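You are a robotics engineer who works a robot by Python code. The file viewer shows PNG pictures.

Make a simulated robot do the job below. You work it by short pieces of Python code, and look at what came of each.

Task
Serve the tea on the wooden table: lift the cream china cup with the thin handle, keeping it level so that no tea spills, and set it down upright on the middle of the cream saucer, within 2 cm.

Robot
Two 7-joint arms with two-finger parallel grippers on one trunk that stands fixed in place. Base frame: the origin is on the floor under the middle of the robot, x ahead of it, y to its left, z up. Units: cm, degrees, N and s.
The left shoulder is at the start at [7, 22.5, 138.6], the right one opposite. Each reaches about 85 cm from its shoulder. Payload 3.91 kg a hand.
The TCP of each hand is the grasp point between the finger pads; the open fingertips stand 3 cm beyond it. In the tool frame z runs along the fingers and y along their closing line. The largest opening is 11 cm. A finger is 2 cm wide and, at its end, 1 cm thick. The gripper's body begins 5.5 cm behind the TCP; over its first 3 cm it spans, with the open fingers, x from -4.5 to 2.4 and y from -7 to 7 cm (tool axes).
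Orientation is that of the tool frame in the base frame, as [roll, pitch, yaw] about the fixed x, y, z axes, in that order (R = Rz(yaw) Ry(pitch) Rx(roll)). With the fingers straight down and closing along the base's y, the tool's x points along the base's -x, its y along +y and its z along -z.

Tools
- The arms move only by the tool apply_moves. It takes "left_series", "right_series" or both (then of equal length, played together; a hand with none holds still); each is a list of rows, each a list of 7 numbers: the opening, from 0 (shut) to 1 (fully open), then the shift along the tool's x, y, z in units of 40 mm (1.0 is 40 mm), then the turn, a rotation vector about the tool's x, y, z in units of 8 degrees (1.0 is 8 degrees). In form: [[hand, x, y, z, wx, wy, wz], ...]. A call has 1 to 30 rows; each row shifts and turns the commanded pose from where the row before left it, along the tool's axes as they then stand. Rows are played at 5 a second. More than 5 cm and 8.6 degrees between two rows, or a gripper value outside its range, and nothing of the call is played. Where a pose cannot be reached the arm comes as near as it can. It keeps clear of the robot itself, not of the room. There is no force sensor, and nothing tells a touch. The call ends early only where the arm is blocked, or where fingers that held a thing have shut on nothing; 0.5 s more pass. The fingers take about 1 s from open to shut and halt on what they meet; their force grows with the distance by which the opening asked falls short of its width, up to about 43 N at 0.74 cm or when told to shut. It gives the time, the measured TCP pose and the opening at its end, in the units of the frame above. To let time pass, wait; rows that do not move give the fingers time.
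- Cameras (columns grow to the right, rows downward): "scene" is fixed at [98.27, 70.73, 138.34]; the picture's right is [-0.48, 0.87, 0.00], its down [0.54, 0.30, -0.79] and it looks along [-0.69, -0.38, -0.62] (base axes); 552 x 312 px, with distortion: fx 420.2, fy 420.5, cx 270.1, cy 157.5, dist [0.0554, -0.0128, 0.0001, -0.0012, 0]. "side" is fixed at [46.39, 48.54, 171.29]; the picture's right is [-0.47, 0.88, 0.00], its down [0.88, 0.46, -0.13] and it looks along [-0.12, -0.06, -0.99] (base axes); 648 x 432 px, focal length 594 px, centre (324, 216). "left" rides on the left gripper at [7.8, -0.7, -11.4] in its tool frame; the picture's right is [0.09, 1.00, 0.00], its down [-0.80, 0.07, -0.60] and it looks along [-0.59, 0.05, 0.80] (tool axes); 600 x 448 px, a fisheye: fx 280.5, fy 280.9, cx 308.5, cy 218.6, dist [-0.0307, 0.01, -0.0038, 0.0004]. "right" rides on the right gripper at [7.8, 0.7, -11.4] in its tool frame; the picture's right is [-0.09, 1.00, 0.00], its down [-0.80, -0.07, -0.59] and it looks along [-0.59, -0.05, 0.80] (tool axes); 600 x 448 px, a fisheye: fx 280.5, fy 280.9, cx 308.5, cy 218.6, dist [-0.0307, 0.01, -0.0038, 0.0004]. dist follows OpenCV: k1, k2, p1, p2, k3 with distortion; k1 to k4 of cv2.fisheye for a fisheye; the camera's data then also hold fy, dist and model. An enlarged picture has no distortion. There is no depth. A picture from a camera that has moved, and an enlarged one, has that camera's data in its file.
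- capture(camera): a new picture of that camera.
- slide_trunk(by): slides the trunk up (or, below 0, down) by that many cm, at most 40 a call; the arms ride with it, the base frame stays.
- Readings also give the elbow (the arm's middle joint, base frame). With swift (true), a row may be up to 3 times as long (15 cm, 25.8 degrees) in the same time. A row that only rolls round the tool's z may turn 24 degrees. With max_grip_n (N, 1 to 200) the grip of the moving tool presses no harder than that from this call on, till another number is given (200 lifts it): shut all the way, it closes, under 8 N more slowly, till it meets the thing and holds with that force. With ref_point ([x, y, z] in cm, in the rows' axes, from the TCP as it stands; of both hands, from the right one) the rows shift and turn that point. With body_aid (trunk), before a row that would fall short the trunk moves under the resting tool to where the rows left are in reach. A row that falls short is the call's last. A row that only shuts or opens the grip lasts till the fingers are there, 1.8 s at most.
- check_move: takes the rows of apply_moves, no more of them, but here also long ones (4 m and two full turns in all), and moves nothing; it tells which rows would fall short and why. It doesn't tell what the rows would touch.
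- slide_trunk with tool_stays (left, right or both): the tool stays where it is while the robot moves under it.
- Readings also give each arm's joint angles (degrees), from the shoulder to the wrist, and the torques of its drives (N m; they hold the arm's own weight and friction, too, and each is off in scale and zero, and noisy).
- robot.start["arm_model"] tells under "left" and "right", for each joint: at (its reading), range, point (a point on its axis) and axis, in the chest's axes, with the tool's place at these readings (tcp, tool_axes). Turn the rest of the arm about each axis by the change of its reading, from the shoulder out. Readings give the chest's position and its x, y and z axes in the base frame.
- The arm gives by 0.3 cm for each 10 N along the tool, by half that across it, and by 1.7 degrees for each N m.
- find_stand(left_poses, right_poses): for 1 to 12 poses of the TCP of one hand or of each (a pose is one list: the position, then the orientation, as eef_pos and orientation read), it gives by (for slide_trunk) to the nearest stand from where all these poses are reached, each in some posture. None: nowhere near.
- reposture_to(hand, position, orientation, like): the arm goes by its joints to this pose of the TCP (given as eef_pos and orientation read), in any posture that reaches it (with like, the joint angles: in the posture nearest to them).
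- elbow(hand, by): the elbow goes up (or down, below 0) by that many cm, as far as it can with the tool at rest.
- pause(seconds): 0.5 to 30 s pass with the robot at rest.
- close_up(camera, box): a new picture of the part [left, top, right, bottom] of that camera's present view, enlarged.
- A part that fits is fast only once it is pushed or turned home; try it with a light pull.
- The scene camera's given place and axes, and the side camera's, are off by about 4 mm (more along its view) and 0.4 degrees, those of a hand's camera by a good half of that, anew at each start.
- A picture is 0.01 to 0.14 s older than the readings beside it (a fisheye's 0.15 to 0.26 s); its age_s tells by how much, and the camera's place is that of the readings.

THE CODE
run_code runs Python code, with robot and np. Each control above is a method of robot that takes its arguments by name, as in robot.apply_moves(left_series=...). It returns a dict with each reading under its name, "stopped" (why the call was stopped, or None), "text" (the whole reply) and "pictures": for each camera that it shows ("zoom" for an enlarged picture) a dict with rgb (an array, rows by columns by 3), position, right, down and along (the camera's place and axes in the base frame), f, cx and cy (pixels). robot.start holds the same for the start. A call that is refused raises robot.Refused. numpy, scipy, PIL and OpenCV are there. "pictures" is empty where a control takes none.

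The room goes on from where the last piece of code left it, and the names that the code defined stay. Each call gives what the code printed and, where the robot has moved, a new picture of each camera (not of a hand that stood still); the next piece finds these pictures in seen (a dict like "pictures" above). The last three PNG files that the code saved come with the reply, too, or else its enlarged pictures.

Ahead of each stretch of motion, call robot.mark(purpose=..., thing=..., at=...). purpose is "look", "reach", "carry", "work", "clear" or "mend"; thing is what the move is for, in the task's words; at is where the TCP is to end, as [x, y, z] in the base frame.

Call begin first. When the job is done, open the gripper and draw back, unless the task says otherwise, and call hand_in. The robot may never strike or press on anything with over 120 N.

Request:
begin()

```text
The code runs in /workdir/runs/start0.
clock: 0.0
left_eef_pos: [37.24, 46.75, 94.51]
left_orientation: [-179.9, -0.1, -179.9]
left_finger_gap: 10.97
left_joint angles: [1.5, 0.4, 40.0, 99.6, -3.4, -101.0, -36.7]
left_joint torques: [7.63, 6.04, -0.19, 7.85, 0.04, -0.04, 0.05]
left_elbow: [9.29, 24.17, 108.63]
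right_eef_pos: [44.25, 3.03, 97.86]
right_orientation: [-180.0, 0.0, -180.0]
right_finger_gap: 10.99
right_joint angles: [12.5, -7.3, -35.5, 89.8, 5.9, -104.1, 30.3]
right_joint torques: [8.84, -6.44, 1.62, 8.68, 0.02, -0.16, -0.14]
right_elbow: [14.92, -17.47, 110.05]
trunk travel left (down, up): [-88.1, 5.9]
chest position: [0.4, 0.15, 138.61]
chest axes: [[1.0, 0.0, -0.0029], [0.0, 1.0, -0.0015], [0.0029, 0.0015, 1.0]]
at 0 s; pictures: scene, right, left, side
```

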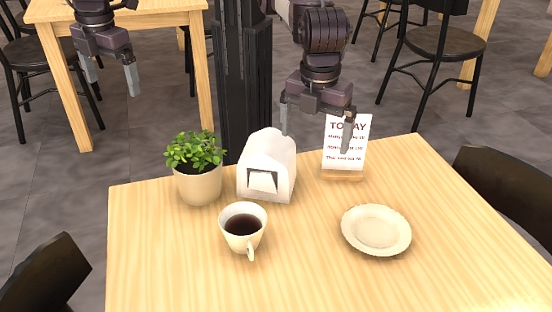

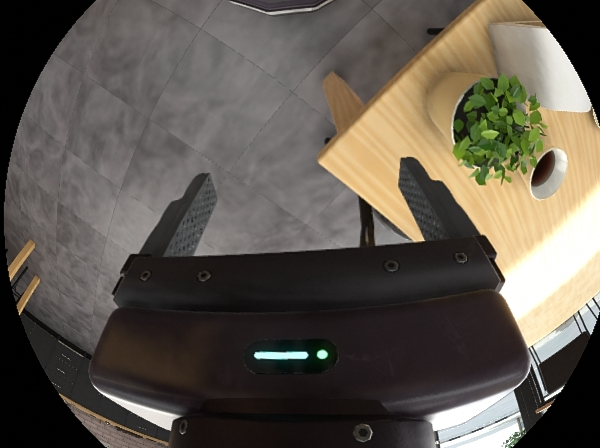

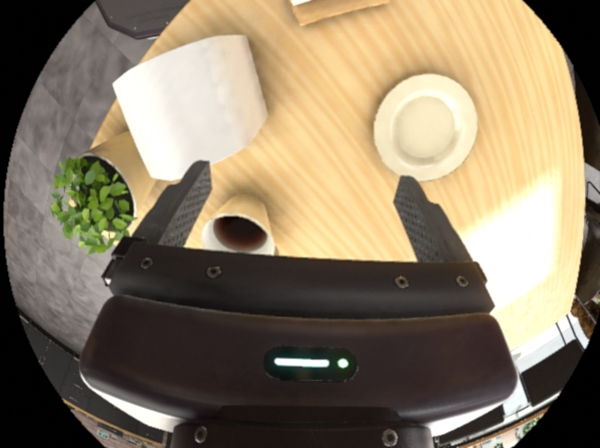

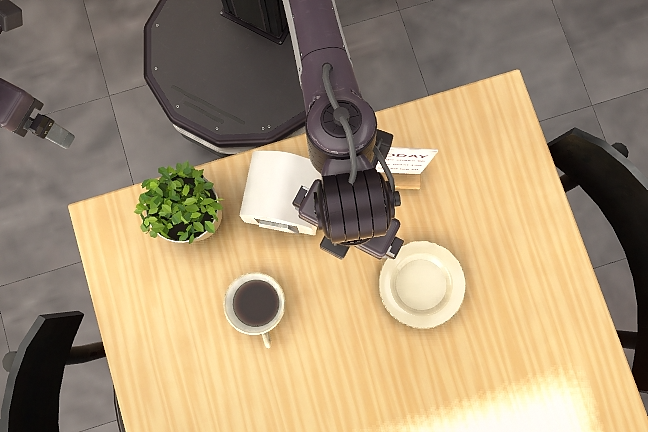

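```python
from PIL import Image
import cv2
print(robot.start.keys())
print({k:(v if k!='rgb' else v.shape) for k,v in robot.start['pictures']['side'].items()})
print(robot.start['arm_model'])
Z={}
Z['side_cup']=robot.close_up(camera='side',box=[201,261,309,357])['pictures']['zoom']
Z['scene_cup']=robot.close_up(camera='scene',box=[198,190,290,270])['pictures']['zoom']
Z['side_sau']=robot.close_up(camera='side',box=[368,232,476,338])['pictures']['zoom']
for k,v in Z.items():
    print(k,{a:(b if a!='rgb' else b.shape) for a,b in v.items()})
    Image.fromarray(v['rgb']).save(k+'.png')
```

```text
dict_keys(['stopped', 'text', 'clock', 'left_eef_pos', 'left_orientation', 'left_finger_gap', 'left_joint angles', 'left_joint torques', 'left_elbow', 'right_eef_pos', 'right_orientation', 'right_finger_gap', 'right_joint angles', 'right_joint torques', 'right_elbow', 'trunk travel left (down, up)', 'chest position', 'chest axes', 'pictures', 'arm_model'])
{'position': array([ 46.39,  48.54, 171.29]), 'right': array([-0.467 ,  0.8843,  0.    ]), 'down': array([ 0.8764,  0.4628, -0.1333]), 'along': array([-0.1179, -0.0623, -0.9911]), 'f': 593.5, 'cx': 324.0, 'cy': 216.0, 'age_s': 0.099, 'rgb': (432, 648, 3)}
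{'left': {'at': [1.54, 0.4, 40.01, 99.65, -3.35, -101.0, -36.72], 'range': [[-66.0, 170.0], [-23.0, 147.0], [-147.0, 147.0], [2.0, 144.0], [-84.0, 84.0], [-115.0, 115.0], [-172.0, 172.0]], 'point': [[6.6, 15.29, 0.06], [6.6, 22.29, 0.07], [6.86, 22.36, -8.92], [9.02, 23.83, -29.86], [30.7, 42.08, -26.25], [36.59, 46.48, -24.78], [36.62, 46.49, -30.28]], 'axis': [[0.0, -1.0, -0.0015], [0.9996, 0.0, 0.0297], [-0.0297, -0.0086, 0.9995], [0.6428, -0.7659, 0.0125], [-0.1575, -0.1162, 0.9807], [0.5979, -0.8016, 0.0011], [-0.0047, -0.0021, 1.0]], 'slides': [False, False, False, False, False, False, False], 'tcp': [36.68, 46.52, -43.78], 'tool_axes': [[-1.0, 0.0, -0.0047], [0.0, 1.0, 0.0021], [0.0047, 0.0021, -1.0]]}, 'right': {'at': [12.48, -7.29, -35.45, 89.79, 5.92, -104.11, 30.32], 'range': [[-66.0, 170.0], [-23.0, 147.0], [-147.0, 147.0], [2.0, 144.0], [-84.0, 84.0], [-115.0, 115.0], [-172.0, 172.0]], 'point': [[6.6, -15.71, 0.01], [6.6, -22.71, 0.0], [8.55, -21.56, -8.71], [14.67, -17.71, -28.52], [37.32, -1.06, -23.4], [43.59, 2.61, -21.53], [43.61, 2.63, -27.03]], 'axis': [[0.0, -1.0, -0.0015], [-0.9757, 0.0003, -0.219], [0.2172, 0.1285, -0.9676], [0.5886, -0.8081, 0.0249], [0.2144, 0.1264, -0.9685], [0.5051, -0.8631, -0.0008], [0.0042, 0.0034, -1.0]], 'slides': [False, False, False, False, False, False, False], 'tcp': [43.67, 2.67, -40.53], 'tool_axes': [[-1.0, -0.0003, -0.0042], [-0.0003, 1.0, 0.0034], [0.0042, 0.0034, -1.0]]}}
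side_cup {'position': array([ 46.39,  48.54, 171.29]), 'right': array([-0.467 ,  0.8843,  0.    ]), 'down': array([ 0.8764,  0.4628, -0.1333]), 'along': array([-0.1179, -0.0623, -0.9911]), 'f': 2670.5, 'cx': 634.5, 'cy': -202.5, 'age_s': 0.099, 'rgb': (432, 648, 3)}
scene_cup {'position': array([ 98.27,  70.73, 138.34]), 'right': array([-0.4848,  0.8746,  0.    ]), 'down': array([ 0.541 ,  0.2999, -0.7857]), 'along': array([-0.6872, -0.3809, -0.6186]), 'f': 1660.1, 'cx': 378.7, 'cy': -128.0, 'age_s': 0.072, 'rgb': (315, 552, 3)}
side_sau {'position': array([ 46.39,  48.54, 171.29]), 'right': array([-0.467 ,  0.8843,  0.    ]), 'down': array([ 0.8764,  0.4628, -0.1333]), 'along': array([-0.1179, -0.0623, -0.9911]), 'f': 2418.6, 'cx': -75.4, 'cy': -65.2, 'age_s': 0.099, 'rgb': (432, 648, 3)}
at 0 s; pictures: side_cup.png, scene_cup.png, side_sau.png
```

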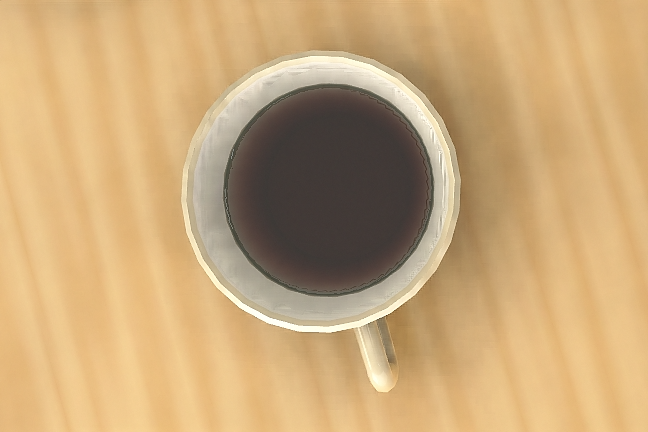

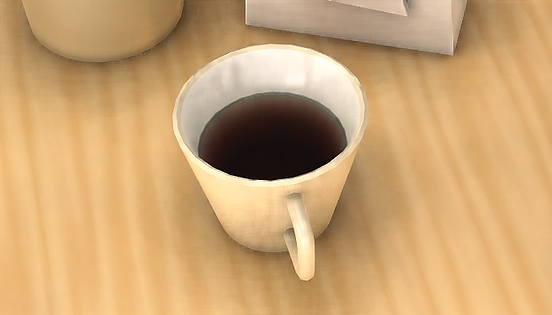

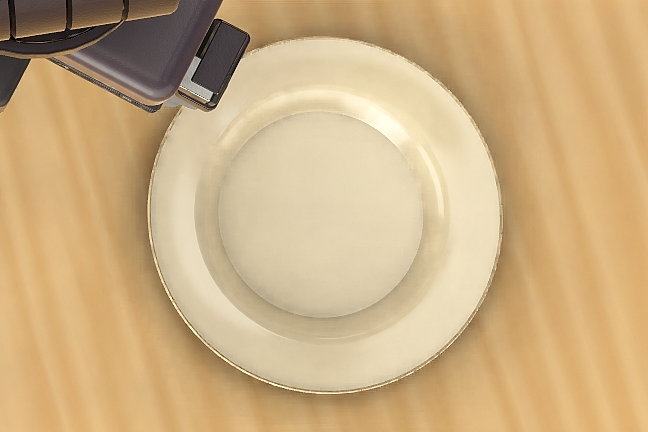

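```python
Z['scene_sau']=robot.close_up(camera='scene',box=[326,195,426,265])['pictures']['zoom']
Z['left_sau']=robot.close_up(camera='left',box=[360,60,490,190])['pictures']['zoom']
Z['left_cup']=robot.close_up(camera='left',box=[185,180,295,270])['pictures']['zoom']
for k in ['scene_sau','left_sau','left_cup']:
    v=Z[k]
    print(k,{a:(b if a!='rgb' else b.shape) for a,b in v.items()})
    Image.fromarray(v['rgb']).save(k+'.png')
```

```text
scene_sau {'position': array([ 98.27,  70.73, 138.34]), 'right': array([-0.4848,  0.8746,  0.    ]), 'down': array([ 0.541 ,  0.2999, -0.7857]), 'along': array([-0.6872, -0.3809, -0.6186]), 'f': 1895.8, 'cx': -199.2, 'cy': -168.2, 'age_s': 0.072, 'rgb': (315, 552, 3)}
left_sau {'position': array([ 29.36,  45.99, 105.86]), 'right': array([-0.0875,  0.9961, -0.0015]), 'down': array([0.802 , 0.0713, 0.5932]), 'along': array([ 0.591 ,  0.0507, -0.805 ]), 'f': 837.3, 'cx': -156.5, 'cy': 673.2, 'age_s': 0.198, 'rgb': (600, 600, 3)}
left_cup {'position': array([ 29.36,  45.99, 105.86]), 'right': array([-0.0875,  0.9961, -0.0015]), 'down': array([0.802 , 0.0713, 0.5932]), 'along': array([ 0.591 ,  0.0507, -0.805 ]), 'f': 1388.1, 'cx': 666.9, 'cy': 264.9, 'age_s': 0.198, 'rgb': (600, 600, 3)}
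at 0 s; pictures: scene_sau.png, left_sau.png, left_cup.png
```

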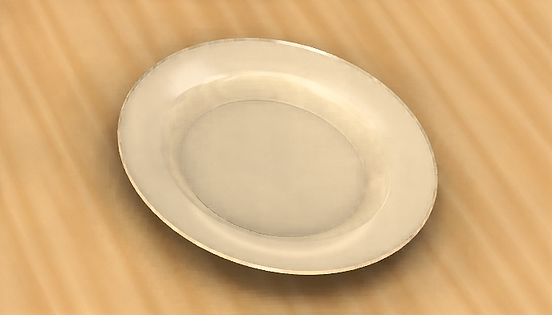

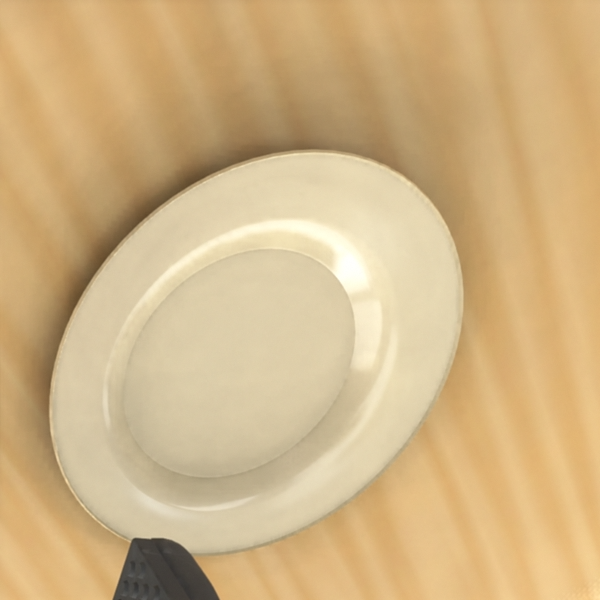

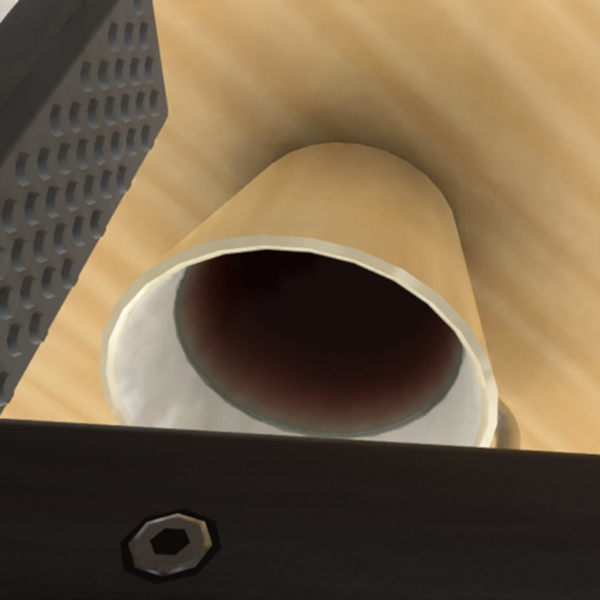

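```python
from scipy.optimize import least_squares
from scipy.spatial.transform import Rotation as Rot
def ray(c,u,v):
    d=np.array(c['along'])+np.array(c['right'])*(u-c['cx'])/c['f']+np.array(c['down'])*(v-c['cy'])/c.get('fy',c['f'])
    return d/np.linalg.norm(d)
def onz(c,u,v,z):
    d=ray(c,u,v);p=np.array(c['position']);return p+d*(z-p[2])/d[2]
def proj(c,P):
    Q=np.atleast_2d(P)-c['position']
    z=Q@c['along']
    return np.stack([c['cx']+c['f']*(Q@c['right'])/z,c['cy']+c.get('fy',c['f'])*(Q@c['down'])/z],1)
def fitcirc(obs,x0,zfix=None):
    def res(x):
        r=[]
        z=x[2] if zfix is None else zfix
        for k,pts in obs.items():
            for u,v in pts:
                p=onz(Z[k],u,v,z); r.append(np.hypot(p[0]-x[0],p[1]-x[1])-x[3])
        return r
    s=least_squares(res,x0); return s.x.round(2),np.round(s.fun,2)
rim={'side_cup':[(321,51),(182,195),(460,190),(325,332),(224,92),(420,92),(226,293),(420,290)],
 'scene_cup':[(173,113),(367,110),(268,44),(268,186),(205,66),(340,64),(200,167),(335,168)],
 'left_cup':[(101,360),(265,236),(498,410),(140,276),(400,266),(467,325),(110,410)]}
print(fitcirc(rim,[55,35,83,5]))
for ks in [('side_cup','scene_cup'),('side_cup','left_cup'),('scene_cup','left_cup')]:
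    print(ks,fitcirc({k:rim[k] for k in ks},[55,35,83,5])[0])
sau={'side_sau':[(325,36),(148,215),(503,215),(327,393),(450,89),(200,341),(452,341)],
 'scene_sau':[(118,130),(437,180),(245,38),(310,274),(170,54),(380,88),(170,229),(400,247)],
 'left_sau':[(312,150),(463,300),(50,420),(215,553),(150,238),(420,192),(380,470),(90,516)]}
print(fitcirc(sau,[40,58,77,7]))
for ks in [('side_sau','scene_sau'),('side_sau','left_sau'),('scene_sau','left_sau')]:
    print(ks,fitcirc({k:sau[k] for k in ks},[55,35,83,5])[0])
well={'side_sau':[(321,111),(219,215),(423,215),(321,317)],
 'scene_sau':[(181,155),(365,180),(255,100),(290,236)],
 'left_sau':[(275,249),(355,330),(123,400),(205,477)]}
print(fitcirc(well,[40,58,77,4]))
for ks in [('side_sau','scene_sau'),('side_sau','left_sau'),('scene_sau','left_sau')]:
    print(ks,fitcirc({k:well[k] for k in ks},[55,35,83,5])[0])
```

```text
(array([52.52, 39.42, 80.46,  4.68]), array([ 0.05, -0.37,  0.37,  0.  , -0.22,  0.28, -0.33,  0.28, -0.08,
       -0.03, -0.19,  0.07, -0.24, -0.17,  0.02,  0.19,  0.44, -0.08,
       -0.26,  0.25, -0.2 , -0.34,  0.57]))
('side_cup', 'scene_cup') [52.39 39.58 80.24  4.66]
('side_cup', 'left_cup') [52.18 39.54 81.3   4.69]
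('scene_cup', 'left_cup') [52.63 39.25 80.4   4.68]
(array([37.54, 61.45, 75.02,  7.01]), array([ 0.08, -0.3 ,  0.31, -0.06,  0.3 , -0.17,  0.13,  0.13, -0.23,
       -0.01, -0.05,  0.13, -0.48,  0.2 , -0.19,  0.13,  0.12,  0.14,
        0.05, -0.46,  0.08, -0.05,  0.21]))
('side_sau', 'scene_sau') [ 23582.73 -73612.14    147.    77333.59]
('side_sau', 'left_sau') [ 37.51  50.11 106.72   9.42]
('scene_sau', 'left_sau') [ 42845.39 -80825.62    111.42  91504.63]
(array([37.49, 61.47, 73.91,  4.1 ]), array([ 0.04, -0.28,  0.24, -0.03,  0.14, -0.23, -0.09, -0.04,  0.01,
        0.01,  0.13,  0.13]))
('side_sau', 'scene_sau') [  8824.19 -26937.48    148.18  28381.36]
('side_sau', 'left_sau') [ 36.26  47.85 112.54  10.  ]
('scene_sau', 'left_sau') [ 32911.31 -62869.09    111.15  70988.  ]
at 0 s; pictures: none, as the robot has not moved
```

```python
Z['scene_obs']=robot.close_up(camera='scene',box=[150,80,390,216])['pictures']['zoom']
Z['side_obs']=robot.close_up(camera='side',box=[120,110,460,290])['pictures']['zoom']
Z['left_obs']=robot.close_up(camera='left',box=[150,20,450,260])['pictures']['zoom']
for k in ['scene_obs','side_obs','left_obs']:
    v=Z[k]
    print(k,{a:(b if a!='rgb' else b.shape) for a,b in v.items()})
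    im=Image.fromarray(v['rgb']); im.resize((im.width*2,im.height*2),Image.LANCZOS).save(k+'.png')
```

```text
scene_obs {'position': array([ 98.27,  70.73, 138.34]), 'right': array([-0.4848,  0.8746,  0.    ]), 'down': array([ 0.541 ,  0.2999, -0.7857]), 'along': array([-0.6872, -0.3809, -0.6186]), 'f': 970.9, 'cx': 275.9, 'cy': 179.0, 'age_s': 0.072, 'rgb': (315, 552, 3)}
side_obs {'position': array([ 46.39,  48.54, 171.29]), 'right': array([-0.467 ,  0.8843,  0.    ]), 'down': array([ 0.8764,  0.4628, -0.1333]), 'along': array([-0.1179, -0.0623, -0.9911]), 'f': 1131.1, 'cx': 388.8, 'cy': 246.5, 'age_s': 0.099, 'rgb': (432, 648, 3)}
left_obs {'position': array([ 29.36,  45.99, 105.86]), 'right': array([-0.0875,  0.9961, -0.0015]), 'down': array([0.802 , 0.0713, 0.5932]), 'along': array([ 0.591 ,  0.0507, -0.805 ]), 'f': 389.9, 'cx': 322.5, 'cy': 468.9, 'age_s': 0.198, 'rgb': (600, 600, 3)}
at 0 s; pictures: scene_obs.png, side_obs.png, left_obs.png
```

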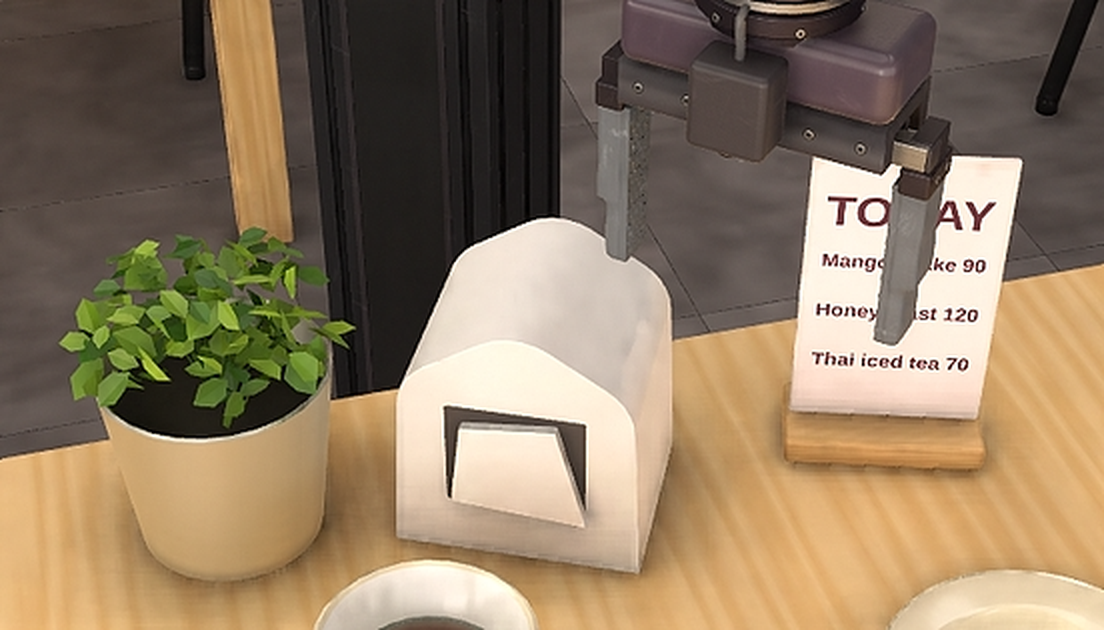

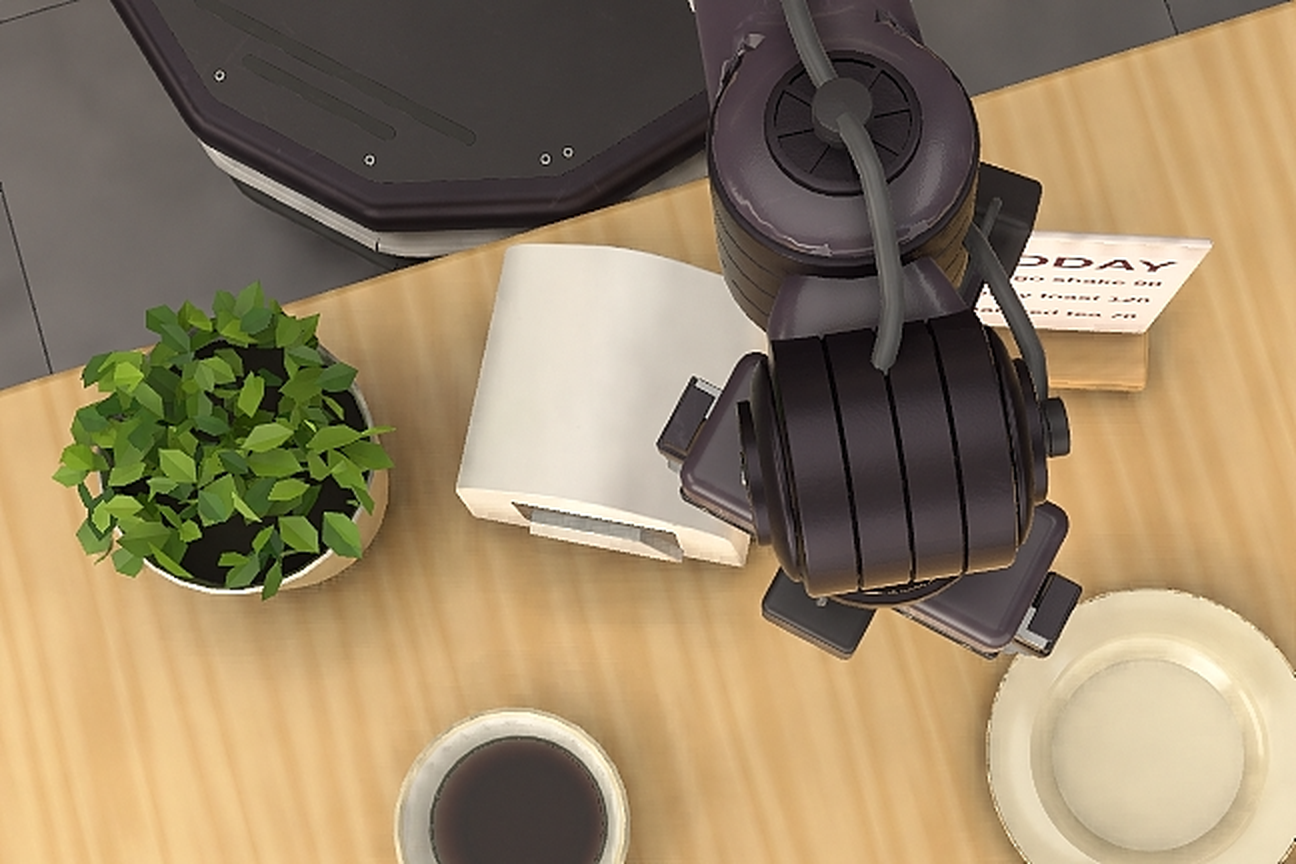

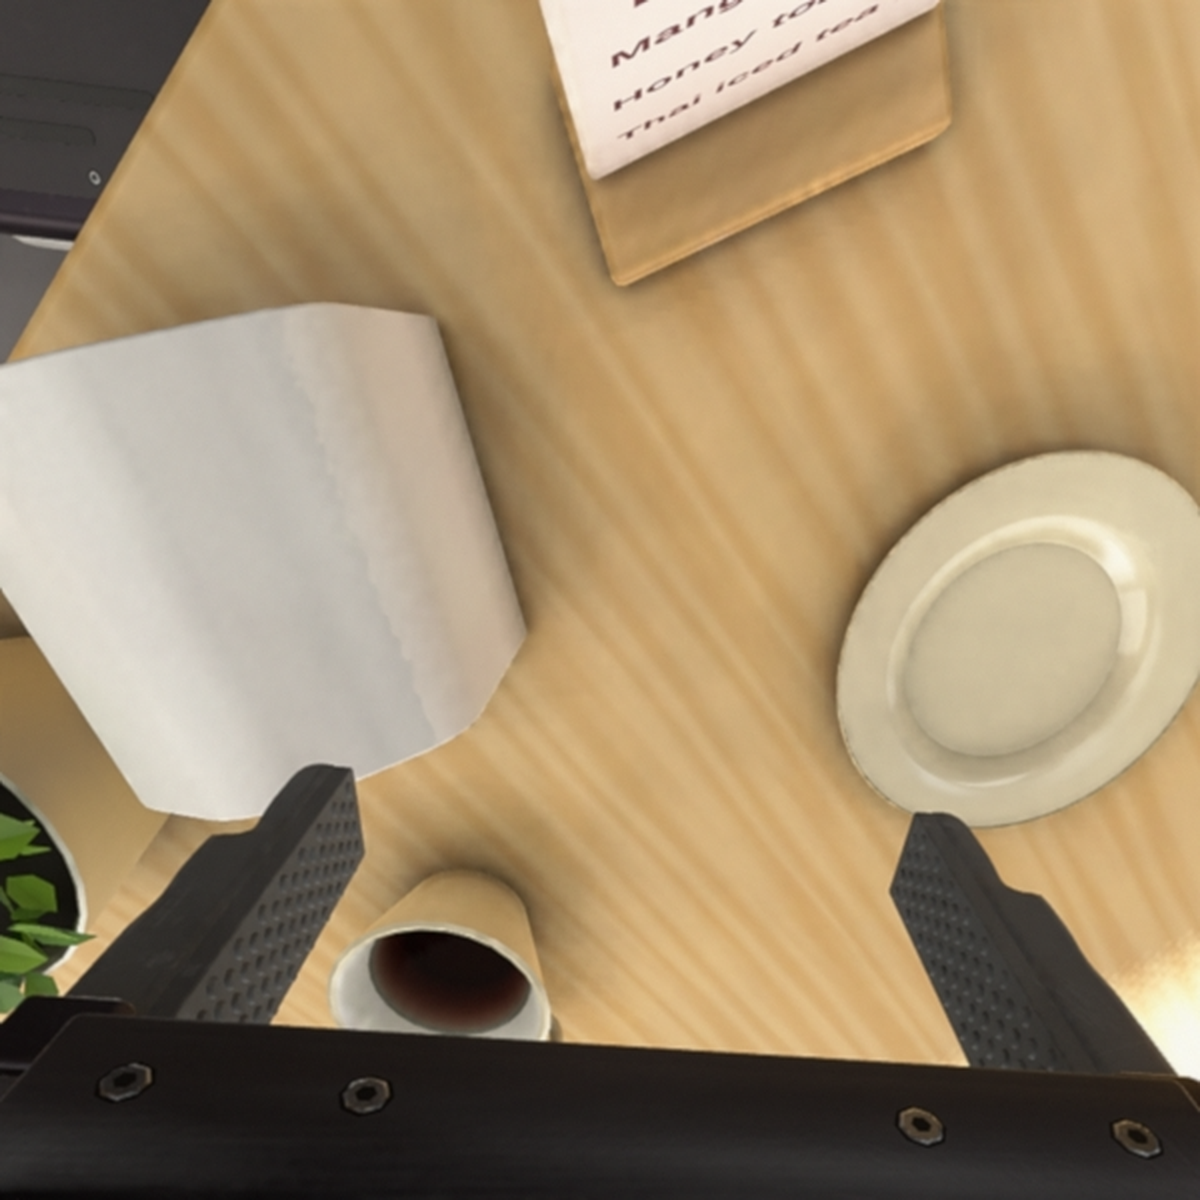

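```python
def tri(obs):
    A=np.zeros((3,3));b=np.zeros(3);L=[]
    for k,u,v in obs:
        c=Z[k];d=ray(c,u,v);M=np.eye(3)-np.outer(d,d);A+=M;b+=M@c['position'];L.append((M,c['position']))
    p=np.linalg.solve(A,b);return p.round(2),[round(float(np.linalg.norm(M@(p-q))),2) for M,q in L]
h=lambda k,u,v:(k,u/2,v/2)
print('napkin foot',tri([h('scene_obs',639,573),h('side_obs',743,567),h('left_obs',526,634)]))
print('sign base corner',tri([h('scene_obs',984,452),h('side_obs',1145,385),h('left_obs',949,120)]))
print('sign top',tri([h('scene_obs',1023,158),h('side_obs',1212,240)]))
print('napkin shoulder',tri([h('scene_obs',400,385),h('side_obs',457,488)]))
print('napkin ridge',tri([h('scene_obs',497,341),h('side_obs',580,497)]))
print('napkin ridge2',tri([h('scene_obs',480,343),h('left_obs',146,806)]))
print('leaf',tri([h('scene_obs',355,328),h('side_obs',396,430),h('left_obs',95,937)]))
print('handle tip',tri([('scene_cup',306,250),('side_cup',383,385)]))
# finger tips
tcp=np.array(robot.start['left_eef_pos'])
for s in(-1,1):
  for sx in (-1,1):
    P=tcp+[sx*1,s*5.49,-3]
    print(s,sx,proj(Z['left_obs'],P)*2,proj(Z['scene_obs'],P)*2)
base={'scene_cup':[(240,243),(255,250),(275,252),(322,232)],'left_cup':[(290,153),(338,142),(390,152),(430,178),(450,205)]}
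print(fitcirc(base,[52.5,39.4,73,3]))
for z in (72.5,73,73.5): print(z,fitcirc(base,[52.5,39.4,73,3],z))
tea={'side_cup':[(328,84),(223,190),(434,190),(328,296)],'scene_cup':[(270,92),(198,150),(347,140),(225,106),(320,104)],'left_cup':[(174,305),(230,400),(340,437),(430,405),(464,360)]}
print(fitcirc(tea,[52.5,39.4,78,3.7]))
```

```text
napkin foot (array([38.43, 42.28, 73.38]), [0.07, 0.31, 0.34])
sign base corner (array([23.14, 54.13, 74.22]), [0.18, 0.25, 0.1])
sign top (array([21.06, 53.  , 90.16]), [0.18, 0.18])
napkin shoulder (array([41.65, 31.6 , 82.84]), [0.11, 0.11])
napkin ridge (array([40.08, 36.21, 86.  ]), [0.43, 0.43])
napkin ridge2 (array([40.22, 34.08, 86.09]), [0.99, 0.99])
leaf (array([42.81, 30.44, 87.45]), [0.83, 2.02, 1.53])
handle tip (array([57.3 , 44.42, 78.23]), [0.15, 0.15])
-1 -1 [[376.64791678 768.84308571]] [[652.5621385  226.65834576]]
-1 1 [[387.56138025 856.43394371]] [[631.14592215 250.23830436]]
1 -1 [[921.25788931 813.05733969]] [[895.04686304 300.98351611]]
1 1 [[894.20818405 894.74625262]] [[876.78477783 327.16195867]]
(array([52.64, 39.23, 73.72,  3.  ]), array([-0.14,  0.  ,  0.08,  0.21,  0.08,  0.04, -0.03, -0.1 , -0.14]))
72.5 (array([52.49, 39.23, 73.  ,  2.31]), array([-0.04, -0.09, -0.1 ,  0.37,  0.29, -0.12, -0.29, -0.15,  0.12]))
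73 (array([52.55, 39.23, 72.95,  2.57]), array([-0.09, -0.04, -0.01,  0.3 ,  0.19, -0.05, -0.16, -0.13, -0.01]))
73.5 (array([52.61, 39.23, 73.4 ,  2.86]), array([-0.13, -0.01,  0.06,  0.23,  0.11,  0.01, -0.06, -0.11, -0.11]))
(array([52.53, 39.39, 78.1 ,  3.64]), array([ 0.04, -0.38,  0.39, -0.03, -0.17, -0.11,  0.06, -0.17, -0.14,
        0.4 ,  0.35,  0.19, -0.21, -0.22]))
at 0 s; pictures: none, as the robot has not moved
```

```python
def adj(c,p):
    R=Rot.from_rotvec(np.radians(p[3:6])).as_matrix()
    d=dict(c);d['position']=np.array(c['position'])+p[:3]
    for a in('right','down','along'): d[a]=R@np.array(c[a])
    return d
cams=['side','scene','left']
def camof(k,x): 
    i=cams.index(k.split('_')[0]);return adj(Z[k],x[6*i:6*i+6])
pts=[[h('scene_obs',639,573),h('side_obs',743,567),h('left_obs',526,634)],[h('scene_obs',1023,158),h('side_obs',1212,240)],
     [h('scene_obs',984,452),h('side_obs',1145,385),h('left_obs',949,120)]]
tips=[('left_obs',-1,-1,352,768),('left_obs',-1,1,364,857),('left_obs',1,-1,916,813),('left_obs',1,1,890,890),
      ('scene_obs',-1,1,628,260),('scene_obs',-1,-1,647,237),('scene_obs',1,1,874,340)]
def ba(circs,x0c):
    def res(x):
        r=[]
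        for i,s in enumerate((1,1,.55)):
            r+=list(x[6*i:6*i+3]/(.35*s))+list(x[6*i+3:6*i+6]/(.3*s))
        o=18
        for obs in circs:
            c=x[o:o+4];o+=4
            for k,ps in obs.items():
                cam=camof(k,x)
                for u,v in ps:
                    p=onz(cam,u,v,c[2]);r.append((np.hypot(*(p[:2]-c[:2]))-c[3])/.07)
        for obs in pts:
            P=x[o:o+3];o+=3
            for k,u,v in obs: r+=list((proj(camof(k,x),P)[0]-[u,v])/1.5)
        g,l=x[o:o+2];r+=[(g-5.49)/.2,(l-3)/.15]
        for k,s,sx,u,v in tips: r+=list((proj(camof(k,x),tcp+[sx,s*g,-l])[0]-[u/2,v/2])/1.5)
        return r
    x0=np.r_[np.zeros(18),np.ravel(x0c),38.4,42.3,73.4,21,53,90,23,54,74,5.5,3]
    s=least_squares(res,x0);return s
s=ba([rim,sau,well,base,tea],[[52.5,39.4,80.4,4.7],[37.5,61.5,75,7],[37.5,61.5,74,4.1],[52.5,39.4,73.5,3],[52.5,39.4,78,3.6]])
X=s.x;print(X[:18].reshape(3,6).round(2));print(X[18:38].reshape(5,4).round(2));print(X[38:].round(2),np.sqrt(np.mean(s.fun**2)))
def Rof(o): return Rot.from_euler('xyz',o,degrees=True)
def rows_for(P,p0,R0,hand,R1=None):
    n=len(P);rows=[];p=np.array(p0,float);R=R0
    w=np.zeros(3) if R1 is None else (R0.inv()*R1).as_rotvec()/n
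    for i,q in enumerate(P):
        d=R.inv().apply(q-p)/4
        rows.append([float(hand[i] if np.ndim(hand) else hand),*map(float,d),*map(float,np.degrees(w)/8)])
        p=np.array(q);R=R*Rot.from_rotvec(w)
    return rows
from math import comb
def bez(C,n,ease='cos'):
    C=np.array(C,float);m=len(C)-1;t=np.linspace(0,1,800)
    B=sum(comb(m,i)*((1-t)**(m-i)*t**i)[:,None]*C[i] for i in range(m+1))
    L=np.r_[0,np.cumsum(np.linalg.norm(np.diff(B,axis=0),axis=1))]
    u=np.arange(1,n+1)/n
    e=(1-np.cos(np.pi*u))/2 if ease=='cos' else 10*u**3-15*u**4+6*u**5
    return np.stack([np.interp(e*L[-1],L,B[:,j]) for j in range(3)],1)
cup=X[18:22].copy()
hover=np.array([cup[0],cup[1],cup[2]+5.5])
R0=Rof(robot.start['left_orientation'])
P=bez([tcp,[46,42.8,94],[hover[0],hover[1],92],hover],10)
rows=rows_for(P,tcp,R0,1.0)
print(P.round(1));print(robot.check_move(left_series=rows)['text'])
print(robot.find_stand(left_poses=[[cup[0],cup[1],80,180,0,180],[37.5,61.7,80.5,180,0,180]])['text'])
```

```text
[[-0.   -0.06 -0.15 -0.08 -0.05 -0.17]
 [-0.04 -0.08  0.48  0.15  0.15 -0.03]
 [ 0.12  0.22 -0.22  0.26 -0.12  0.04]]
[[52.32 39.57 80.85  4.65]
 [37.57 61.39 75.74  6.92]
 [37.52 61.41 74.63  4.05]
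 [52.32 39.6  74.05  2.86]
 [52.31 39.56 78.5   3.61]]
[38.44 42.46 74.09 21.41 53.02 91.07 23.49 54.14 75.23  5.57  2.93] 0.8865864278676087
[[37.7 46.5 94.5]
 [39.  45.9 94.4]
 [41.  45.  94.2]
 [43.6 43.8 93.8]
 [46.4 42.5 93. ]
 [49.  41.2 91.9]
 [51.  40.2 90.2]
 [52.  39.7 88.3]
 [52.3 39.6 86.8]
 [52.3 39.6 86.4]]
every row is in reach
by: -20.0
at 0 s; pictures: scene, side
```

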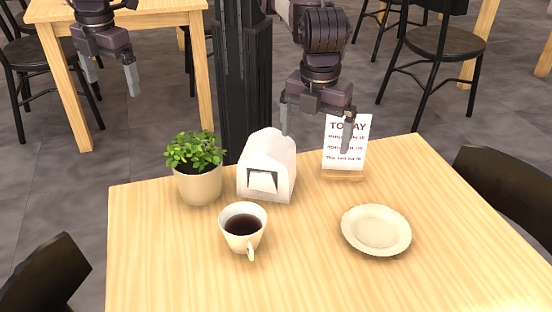

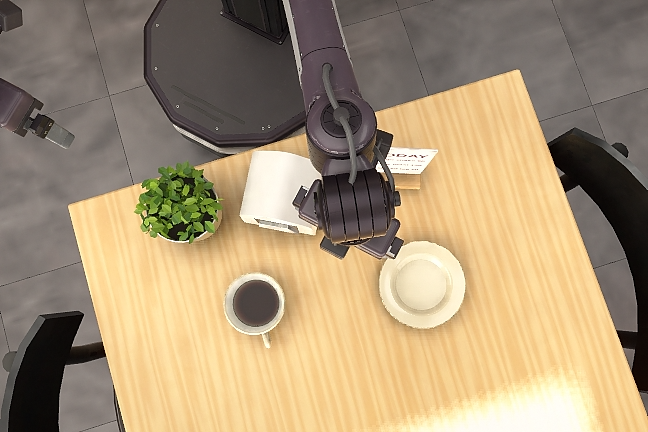

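```python
W=np.array([hover,[52.3,39.6,82],[52.3,39.6,80],[52.3,39.6,79],[52.3,39.6,85],[45,50.5,85],[37.5,61.4,85],[37.5,61.4,80.5],[37.5,61.4,79.5],[37.5,61.4,95]])
print(robot.check_move(left_series=rows_for(W,tcp,R0,1.0))['text'])
```

```text
every row is in reach
at 0 s; pictures: scene, side
```

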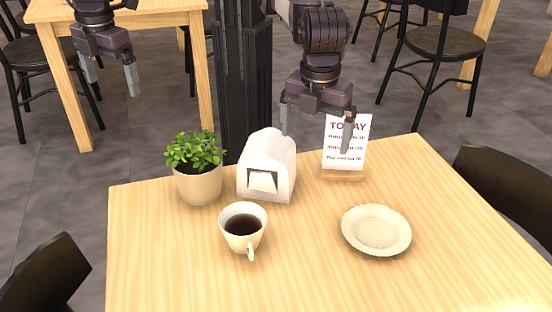

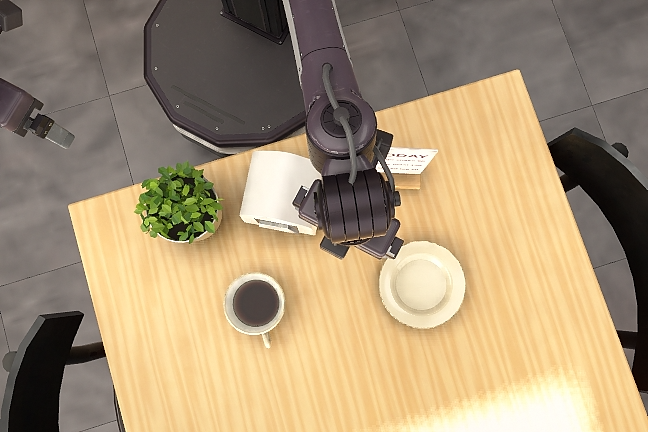

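```python
Rd=Rof([180,0,180])
hover=np.array([cup[0],cup[1],cup[2]+5.0])
P=bez([tcp,[46,42.8,94],[hover[0],hover[1],92],hover],10)
robot.mark(purpose='reach',thing='cream china cup',at=[float(cup[0]),float(cup[1]),80.2])
r=robot.apply_moves(left_series=rows_for(P,tcp,R0,1.0,Rd))
print(r['text'])
Z['left_h']=robot.close_up(camera='left',box=[180,50,440,270])['pictures']['zoom']
Z['scene_h']=robot.close_up(camera='scene',box=[170,160,320,270])['pictures']['zoom']
for k in ['left_h','scene_h']:
    v=Z[k];im=cv2.resize(v['rgb'],None,fx=2,fy=2,interpolation=cv2.INTER_CUBIC)
    a=np.linspace(0,2*np.pi,36,endpoint=False)
    for c in (X[18:22],X[30:34]):
        for u,w in proj(camof(k,X),np.c_[c[0]+c[3]*np.cos(a),c[1]+c[3]*np.sin(a),a*0+c[2]])*2: cv2.circle(im,(int(u),int(w)),2,(0,0,255),-1)
    Image.fromarray(im).save(k+'.png')
```

```text
clock: 3.1
left_eef_pos: [52.34, 39.46, 85.81]
left_orientation: [-179.9, -0.1, -179.9]
left_finger_gap: 10.97
left_joint angles: [19.8, 7.0, 19.3, 62.4, 1.3, -83.2, -21.8]
left_joint torques: [13.69, 4.6, -0.21, 7.59, 0.04, -0.05, 0.05]
left_elbow: [18.68, 26.86, 111.37]
right_eef_pos: [44.26, 3.0, 97.83]
right_orientation: [-180.0, -0.1, -180.0]
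right_finger_gap: 10.99
right_joint angles: [12.5, -7.2, -35.5, 89.8, 5.9, -104.2, 30.4]
right_joint torques: [8.99, -6.72, 1.47, 8.53, 0.03, -0.13, -0.12]
right_elbow: [15.09, -17.77, 110.16]
left joints allow a turn about the tool's z of: [300.0, -330.0]
trunk travel left (down, up): [-88.1, 5.9]
chest position: [0.65, 0.13, 138.52]
chest axes: [[1.0, 0.0, -0.0035], [0.0, 1.0, -0.0014], [0.0035, 0.0014, 1.0]]
at 3 s; pictures: scene, left, side, left_h.png, scene_h.png
```

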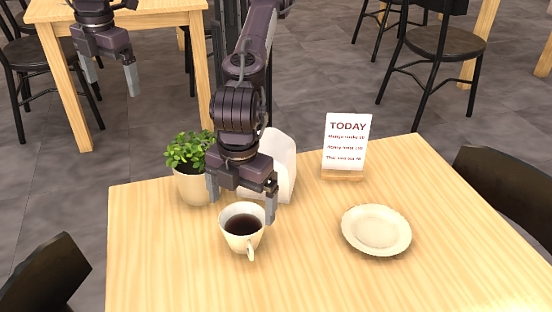

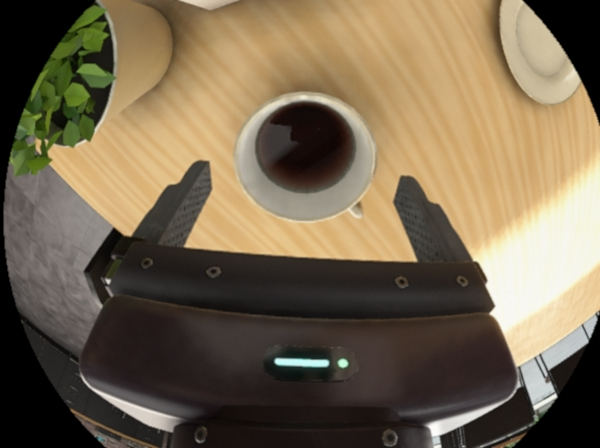

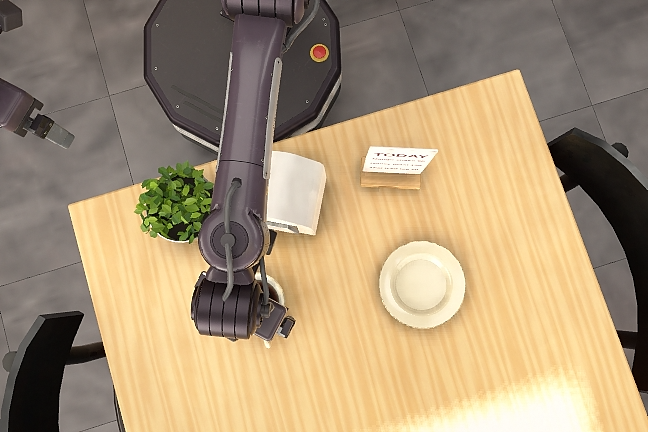

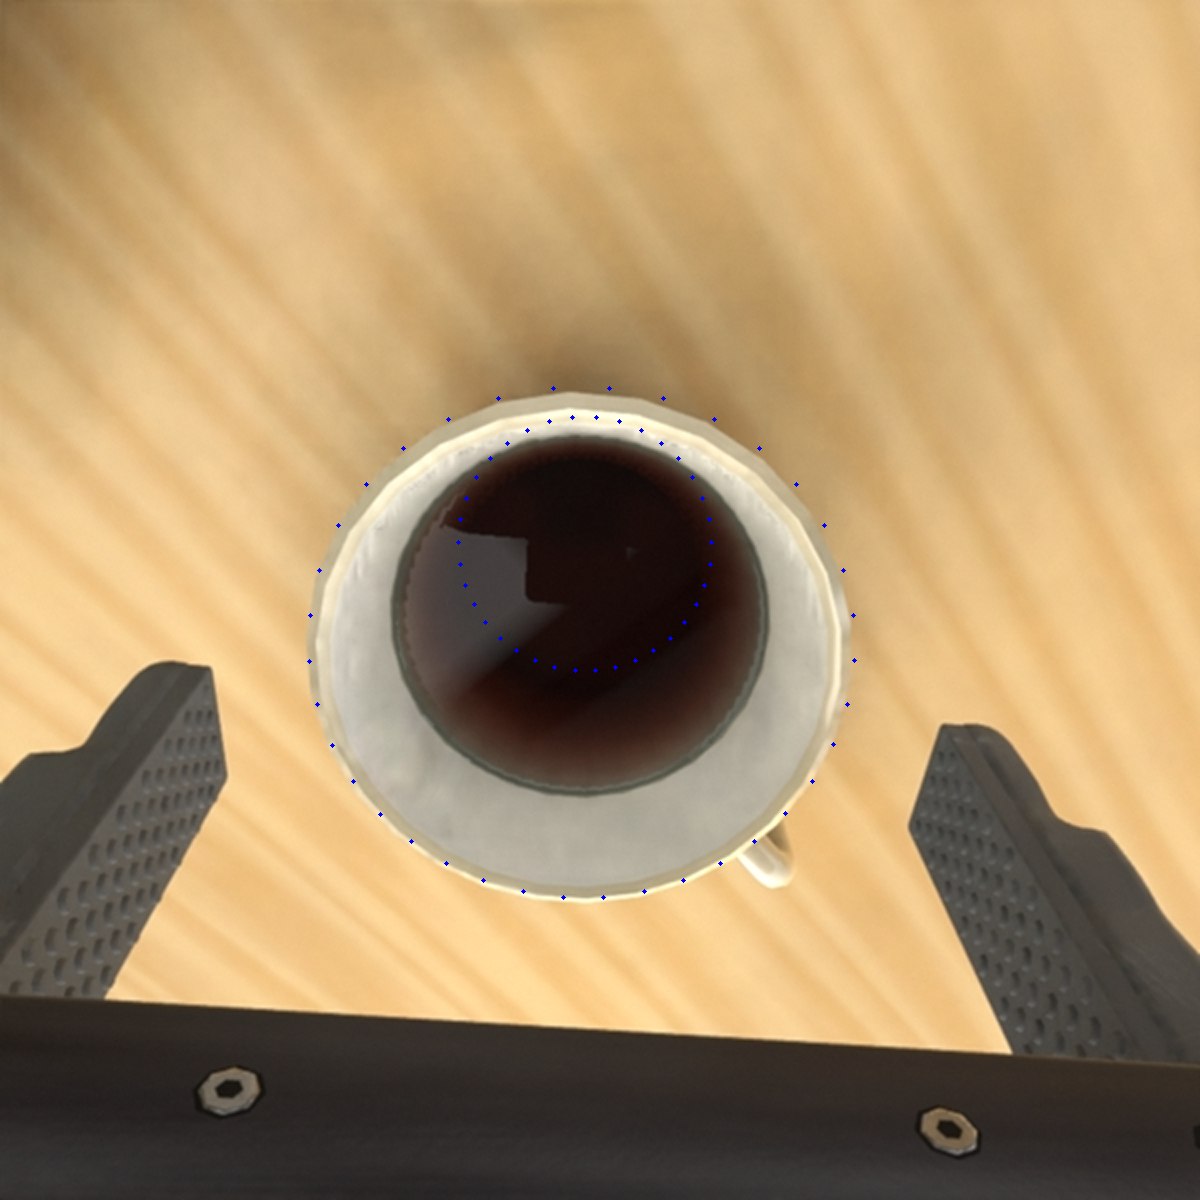

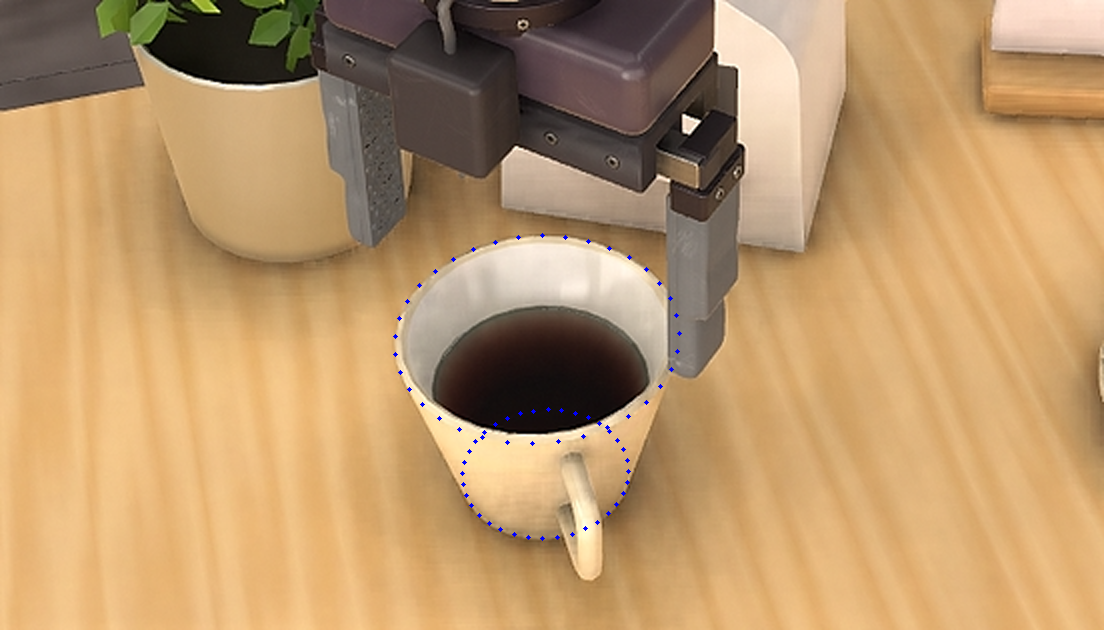

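```python
p=np.array(r['left_eef_pos']);Rn=Rof(r['left_orientation'])
g=np.array([52.42,39.55,80.1])
P=bez([p,[g[0],g[1],84.5],[g[0],g[1],83],g],6)
robot.mark(purpose='reach',thing='cream china cup',at=g.tolist())
r=robot.apply_moves(left_series=rows_for(P,p,Rn,1.0)+[[0,0,0,0,0,0,0]],max_grip_n=15)
print(r['text']);rg=r
Z['left_g']=robot.close_up(camera='left',box=[180,80,440,300])['pictures']['zoom']
Z['scene_g']=robot.close_up(camera='scene',box=[170,160,320,270])['pictures']['zoom']
```

```text
clock: 6.5
left_eef_pos: [52.35, 39.61, 80.33]
left_orientation: [-179.8, -0.1, -179.9]
left_finger_gap: 9.25
left_joint angles: [23.4, 8.3, 19.3, 47.8, 0.7, -72.4, -21.7]
left_joint torques: [14.01, 5.64, 0.14, 7.74, 0.06, 0.21, 0.05]
left_elbow: [20.9, 27.48, 112.28]
right_eef_pos: [44.24, 3.03, 97.87]
right_orientation: [-180.0, 0.0, -180.0]
right_finger_gap: 10.99
right_joint angles: [12.5, -7.3, -35.6, 89.8, 5.9, -104.2, 30.4]
right_joint torques: [8.96, -6.69, 1.17, 8.8, 0.08, -0.21, -0.09]
right_elbow: [14.79, -17.47, 110.18]
left joints allow a turn about the tool's z of: [300.0, -330.0]
trunk travel left (down, up): [-88.1, 5.9]
chest position: [0.62, 0.1, 138.52]
chest axes: [[1.0, 0.0, -0.0033], [0.0, 1.0, -0.0012], [0.0033, 0.0012, 1.0]]
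at 7 s; pictures: scene, left, side, 021_zoom.png, 022_zoom.png
```

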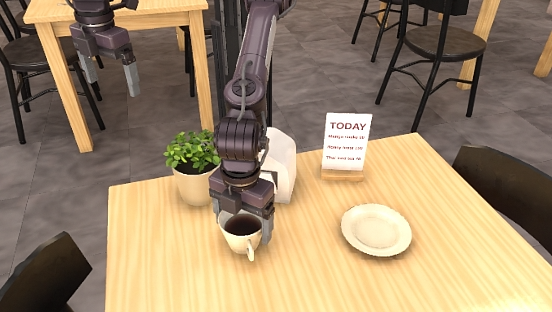

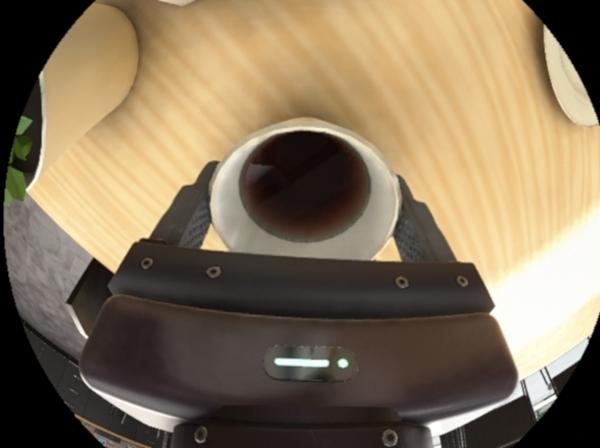

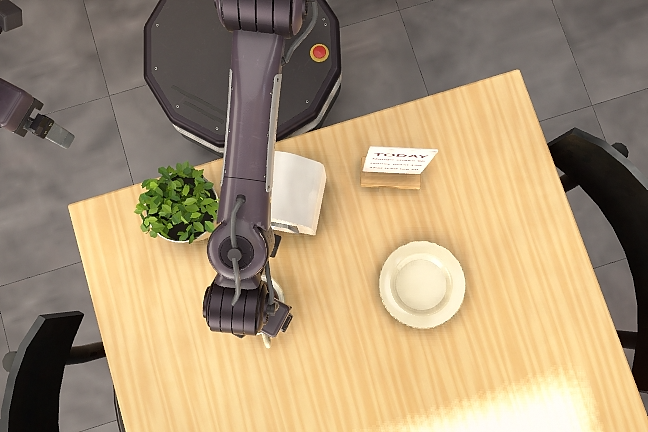

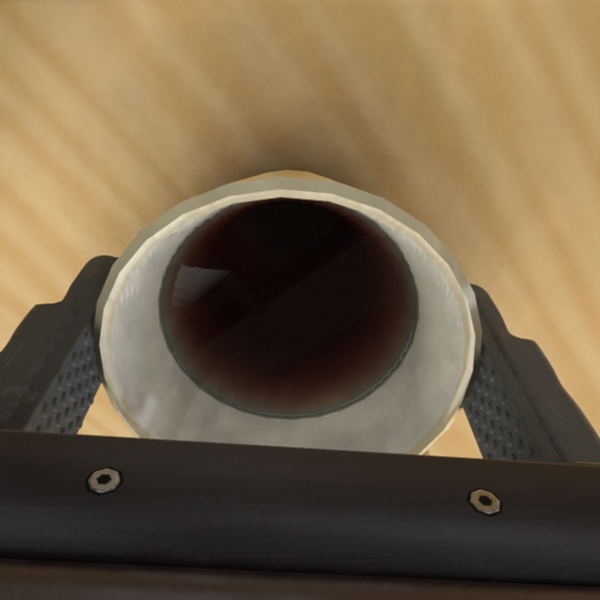

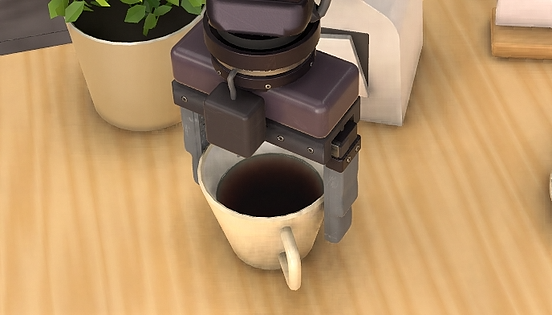

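```python
p=np.array(r['left_eef_pos']);Rn=Rof(r['left_orientation']);pg=p.copy()
sc=X[26:28].copy()
robot.mark(purpose='carry',thing='cream china cup',at=[float(sc[0]),float(sc[1]),80.9])
P=bez([p,p+[0,0,3],p+[-0.3,0.5,4.2]],6)
r=robot.apply_moves(left_series=rows_for(P,p,Rn,0.0))
print(r['text'])
Z['left_l']=robot.close_up(camera='left',box=[180,80,440,300])['pictures']['zoom']
Z['scene_l']=robot.close_up(camera='scene',box=[170,160,320,270])['pictures']['zoom']
Z['side_sau2']=robot.close_up(camera='side',box=[368,232,476,338])['pictures']['zoom']
```

```text
clock: 8.1
left_eef_pos: [51.93, 40.16, 84.29]
left_orientation: [-179.7, -0.1, 180.0]
left_finger_gap: 9.25
left_joint angles: [19.8, 7.4, 20.3, 59.7, 0.3, -80.8, -21.9]
left_joint torques: [15.55, 5.02, -0.02, 9.34, 0.06, -0.1, 0.06]
left_elbow: [18.87, 26.94, 111.17]
right_eef_pos: [44.28, 3.07, 97.86]
right_orientation: [-179.9, -0.1, -180.0]
right_finger_gap: 10.99
right_joint angles: [12.5, -7.2, -35.6, 89.9, 5.9, -104.2, 30.4]
right_joint torques: [8.61, -6.67, 1.46, 8.69, 0.0, -0.18, -0.12]
right_elbow: [14.91, -17.78, 109.97]
left joints allow a turn about the tool's z of: [300.0, -330.0]
trunk travel left (down, up): [-88.1, 5.9]
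chest position: [0.55, 0.31, 138.66]
chest axes: [[1.0, 0.0, -0.004], [0.0, 1.0, -0.0018], [0.004, 0.0018, 1.0]]
at 8 s; pictures: scene, left, side, 025_zoom.png, 026_zoom.png, 027_zoom.png
```

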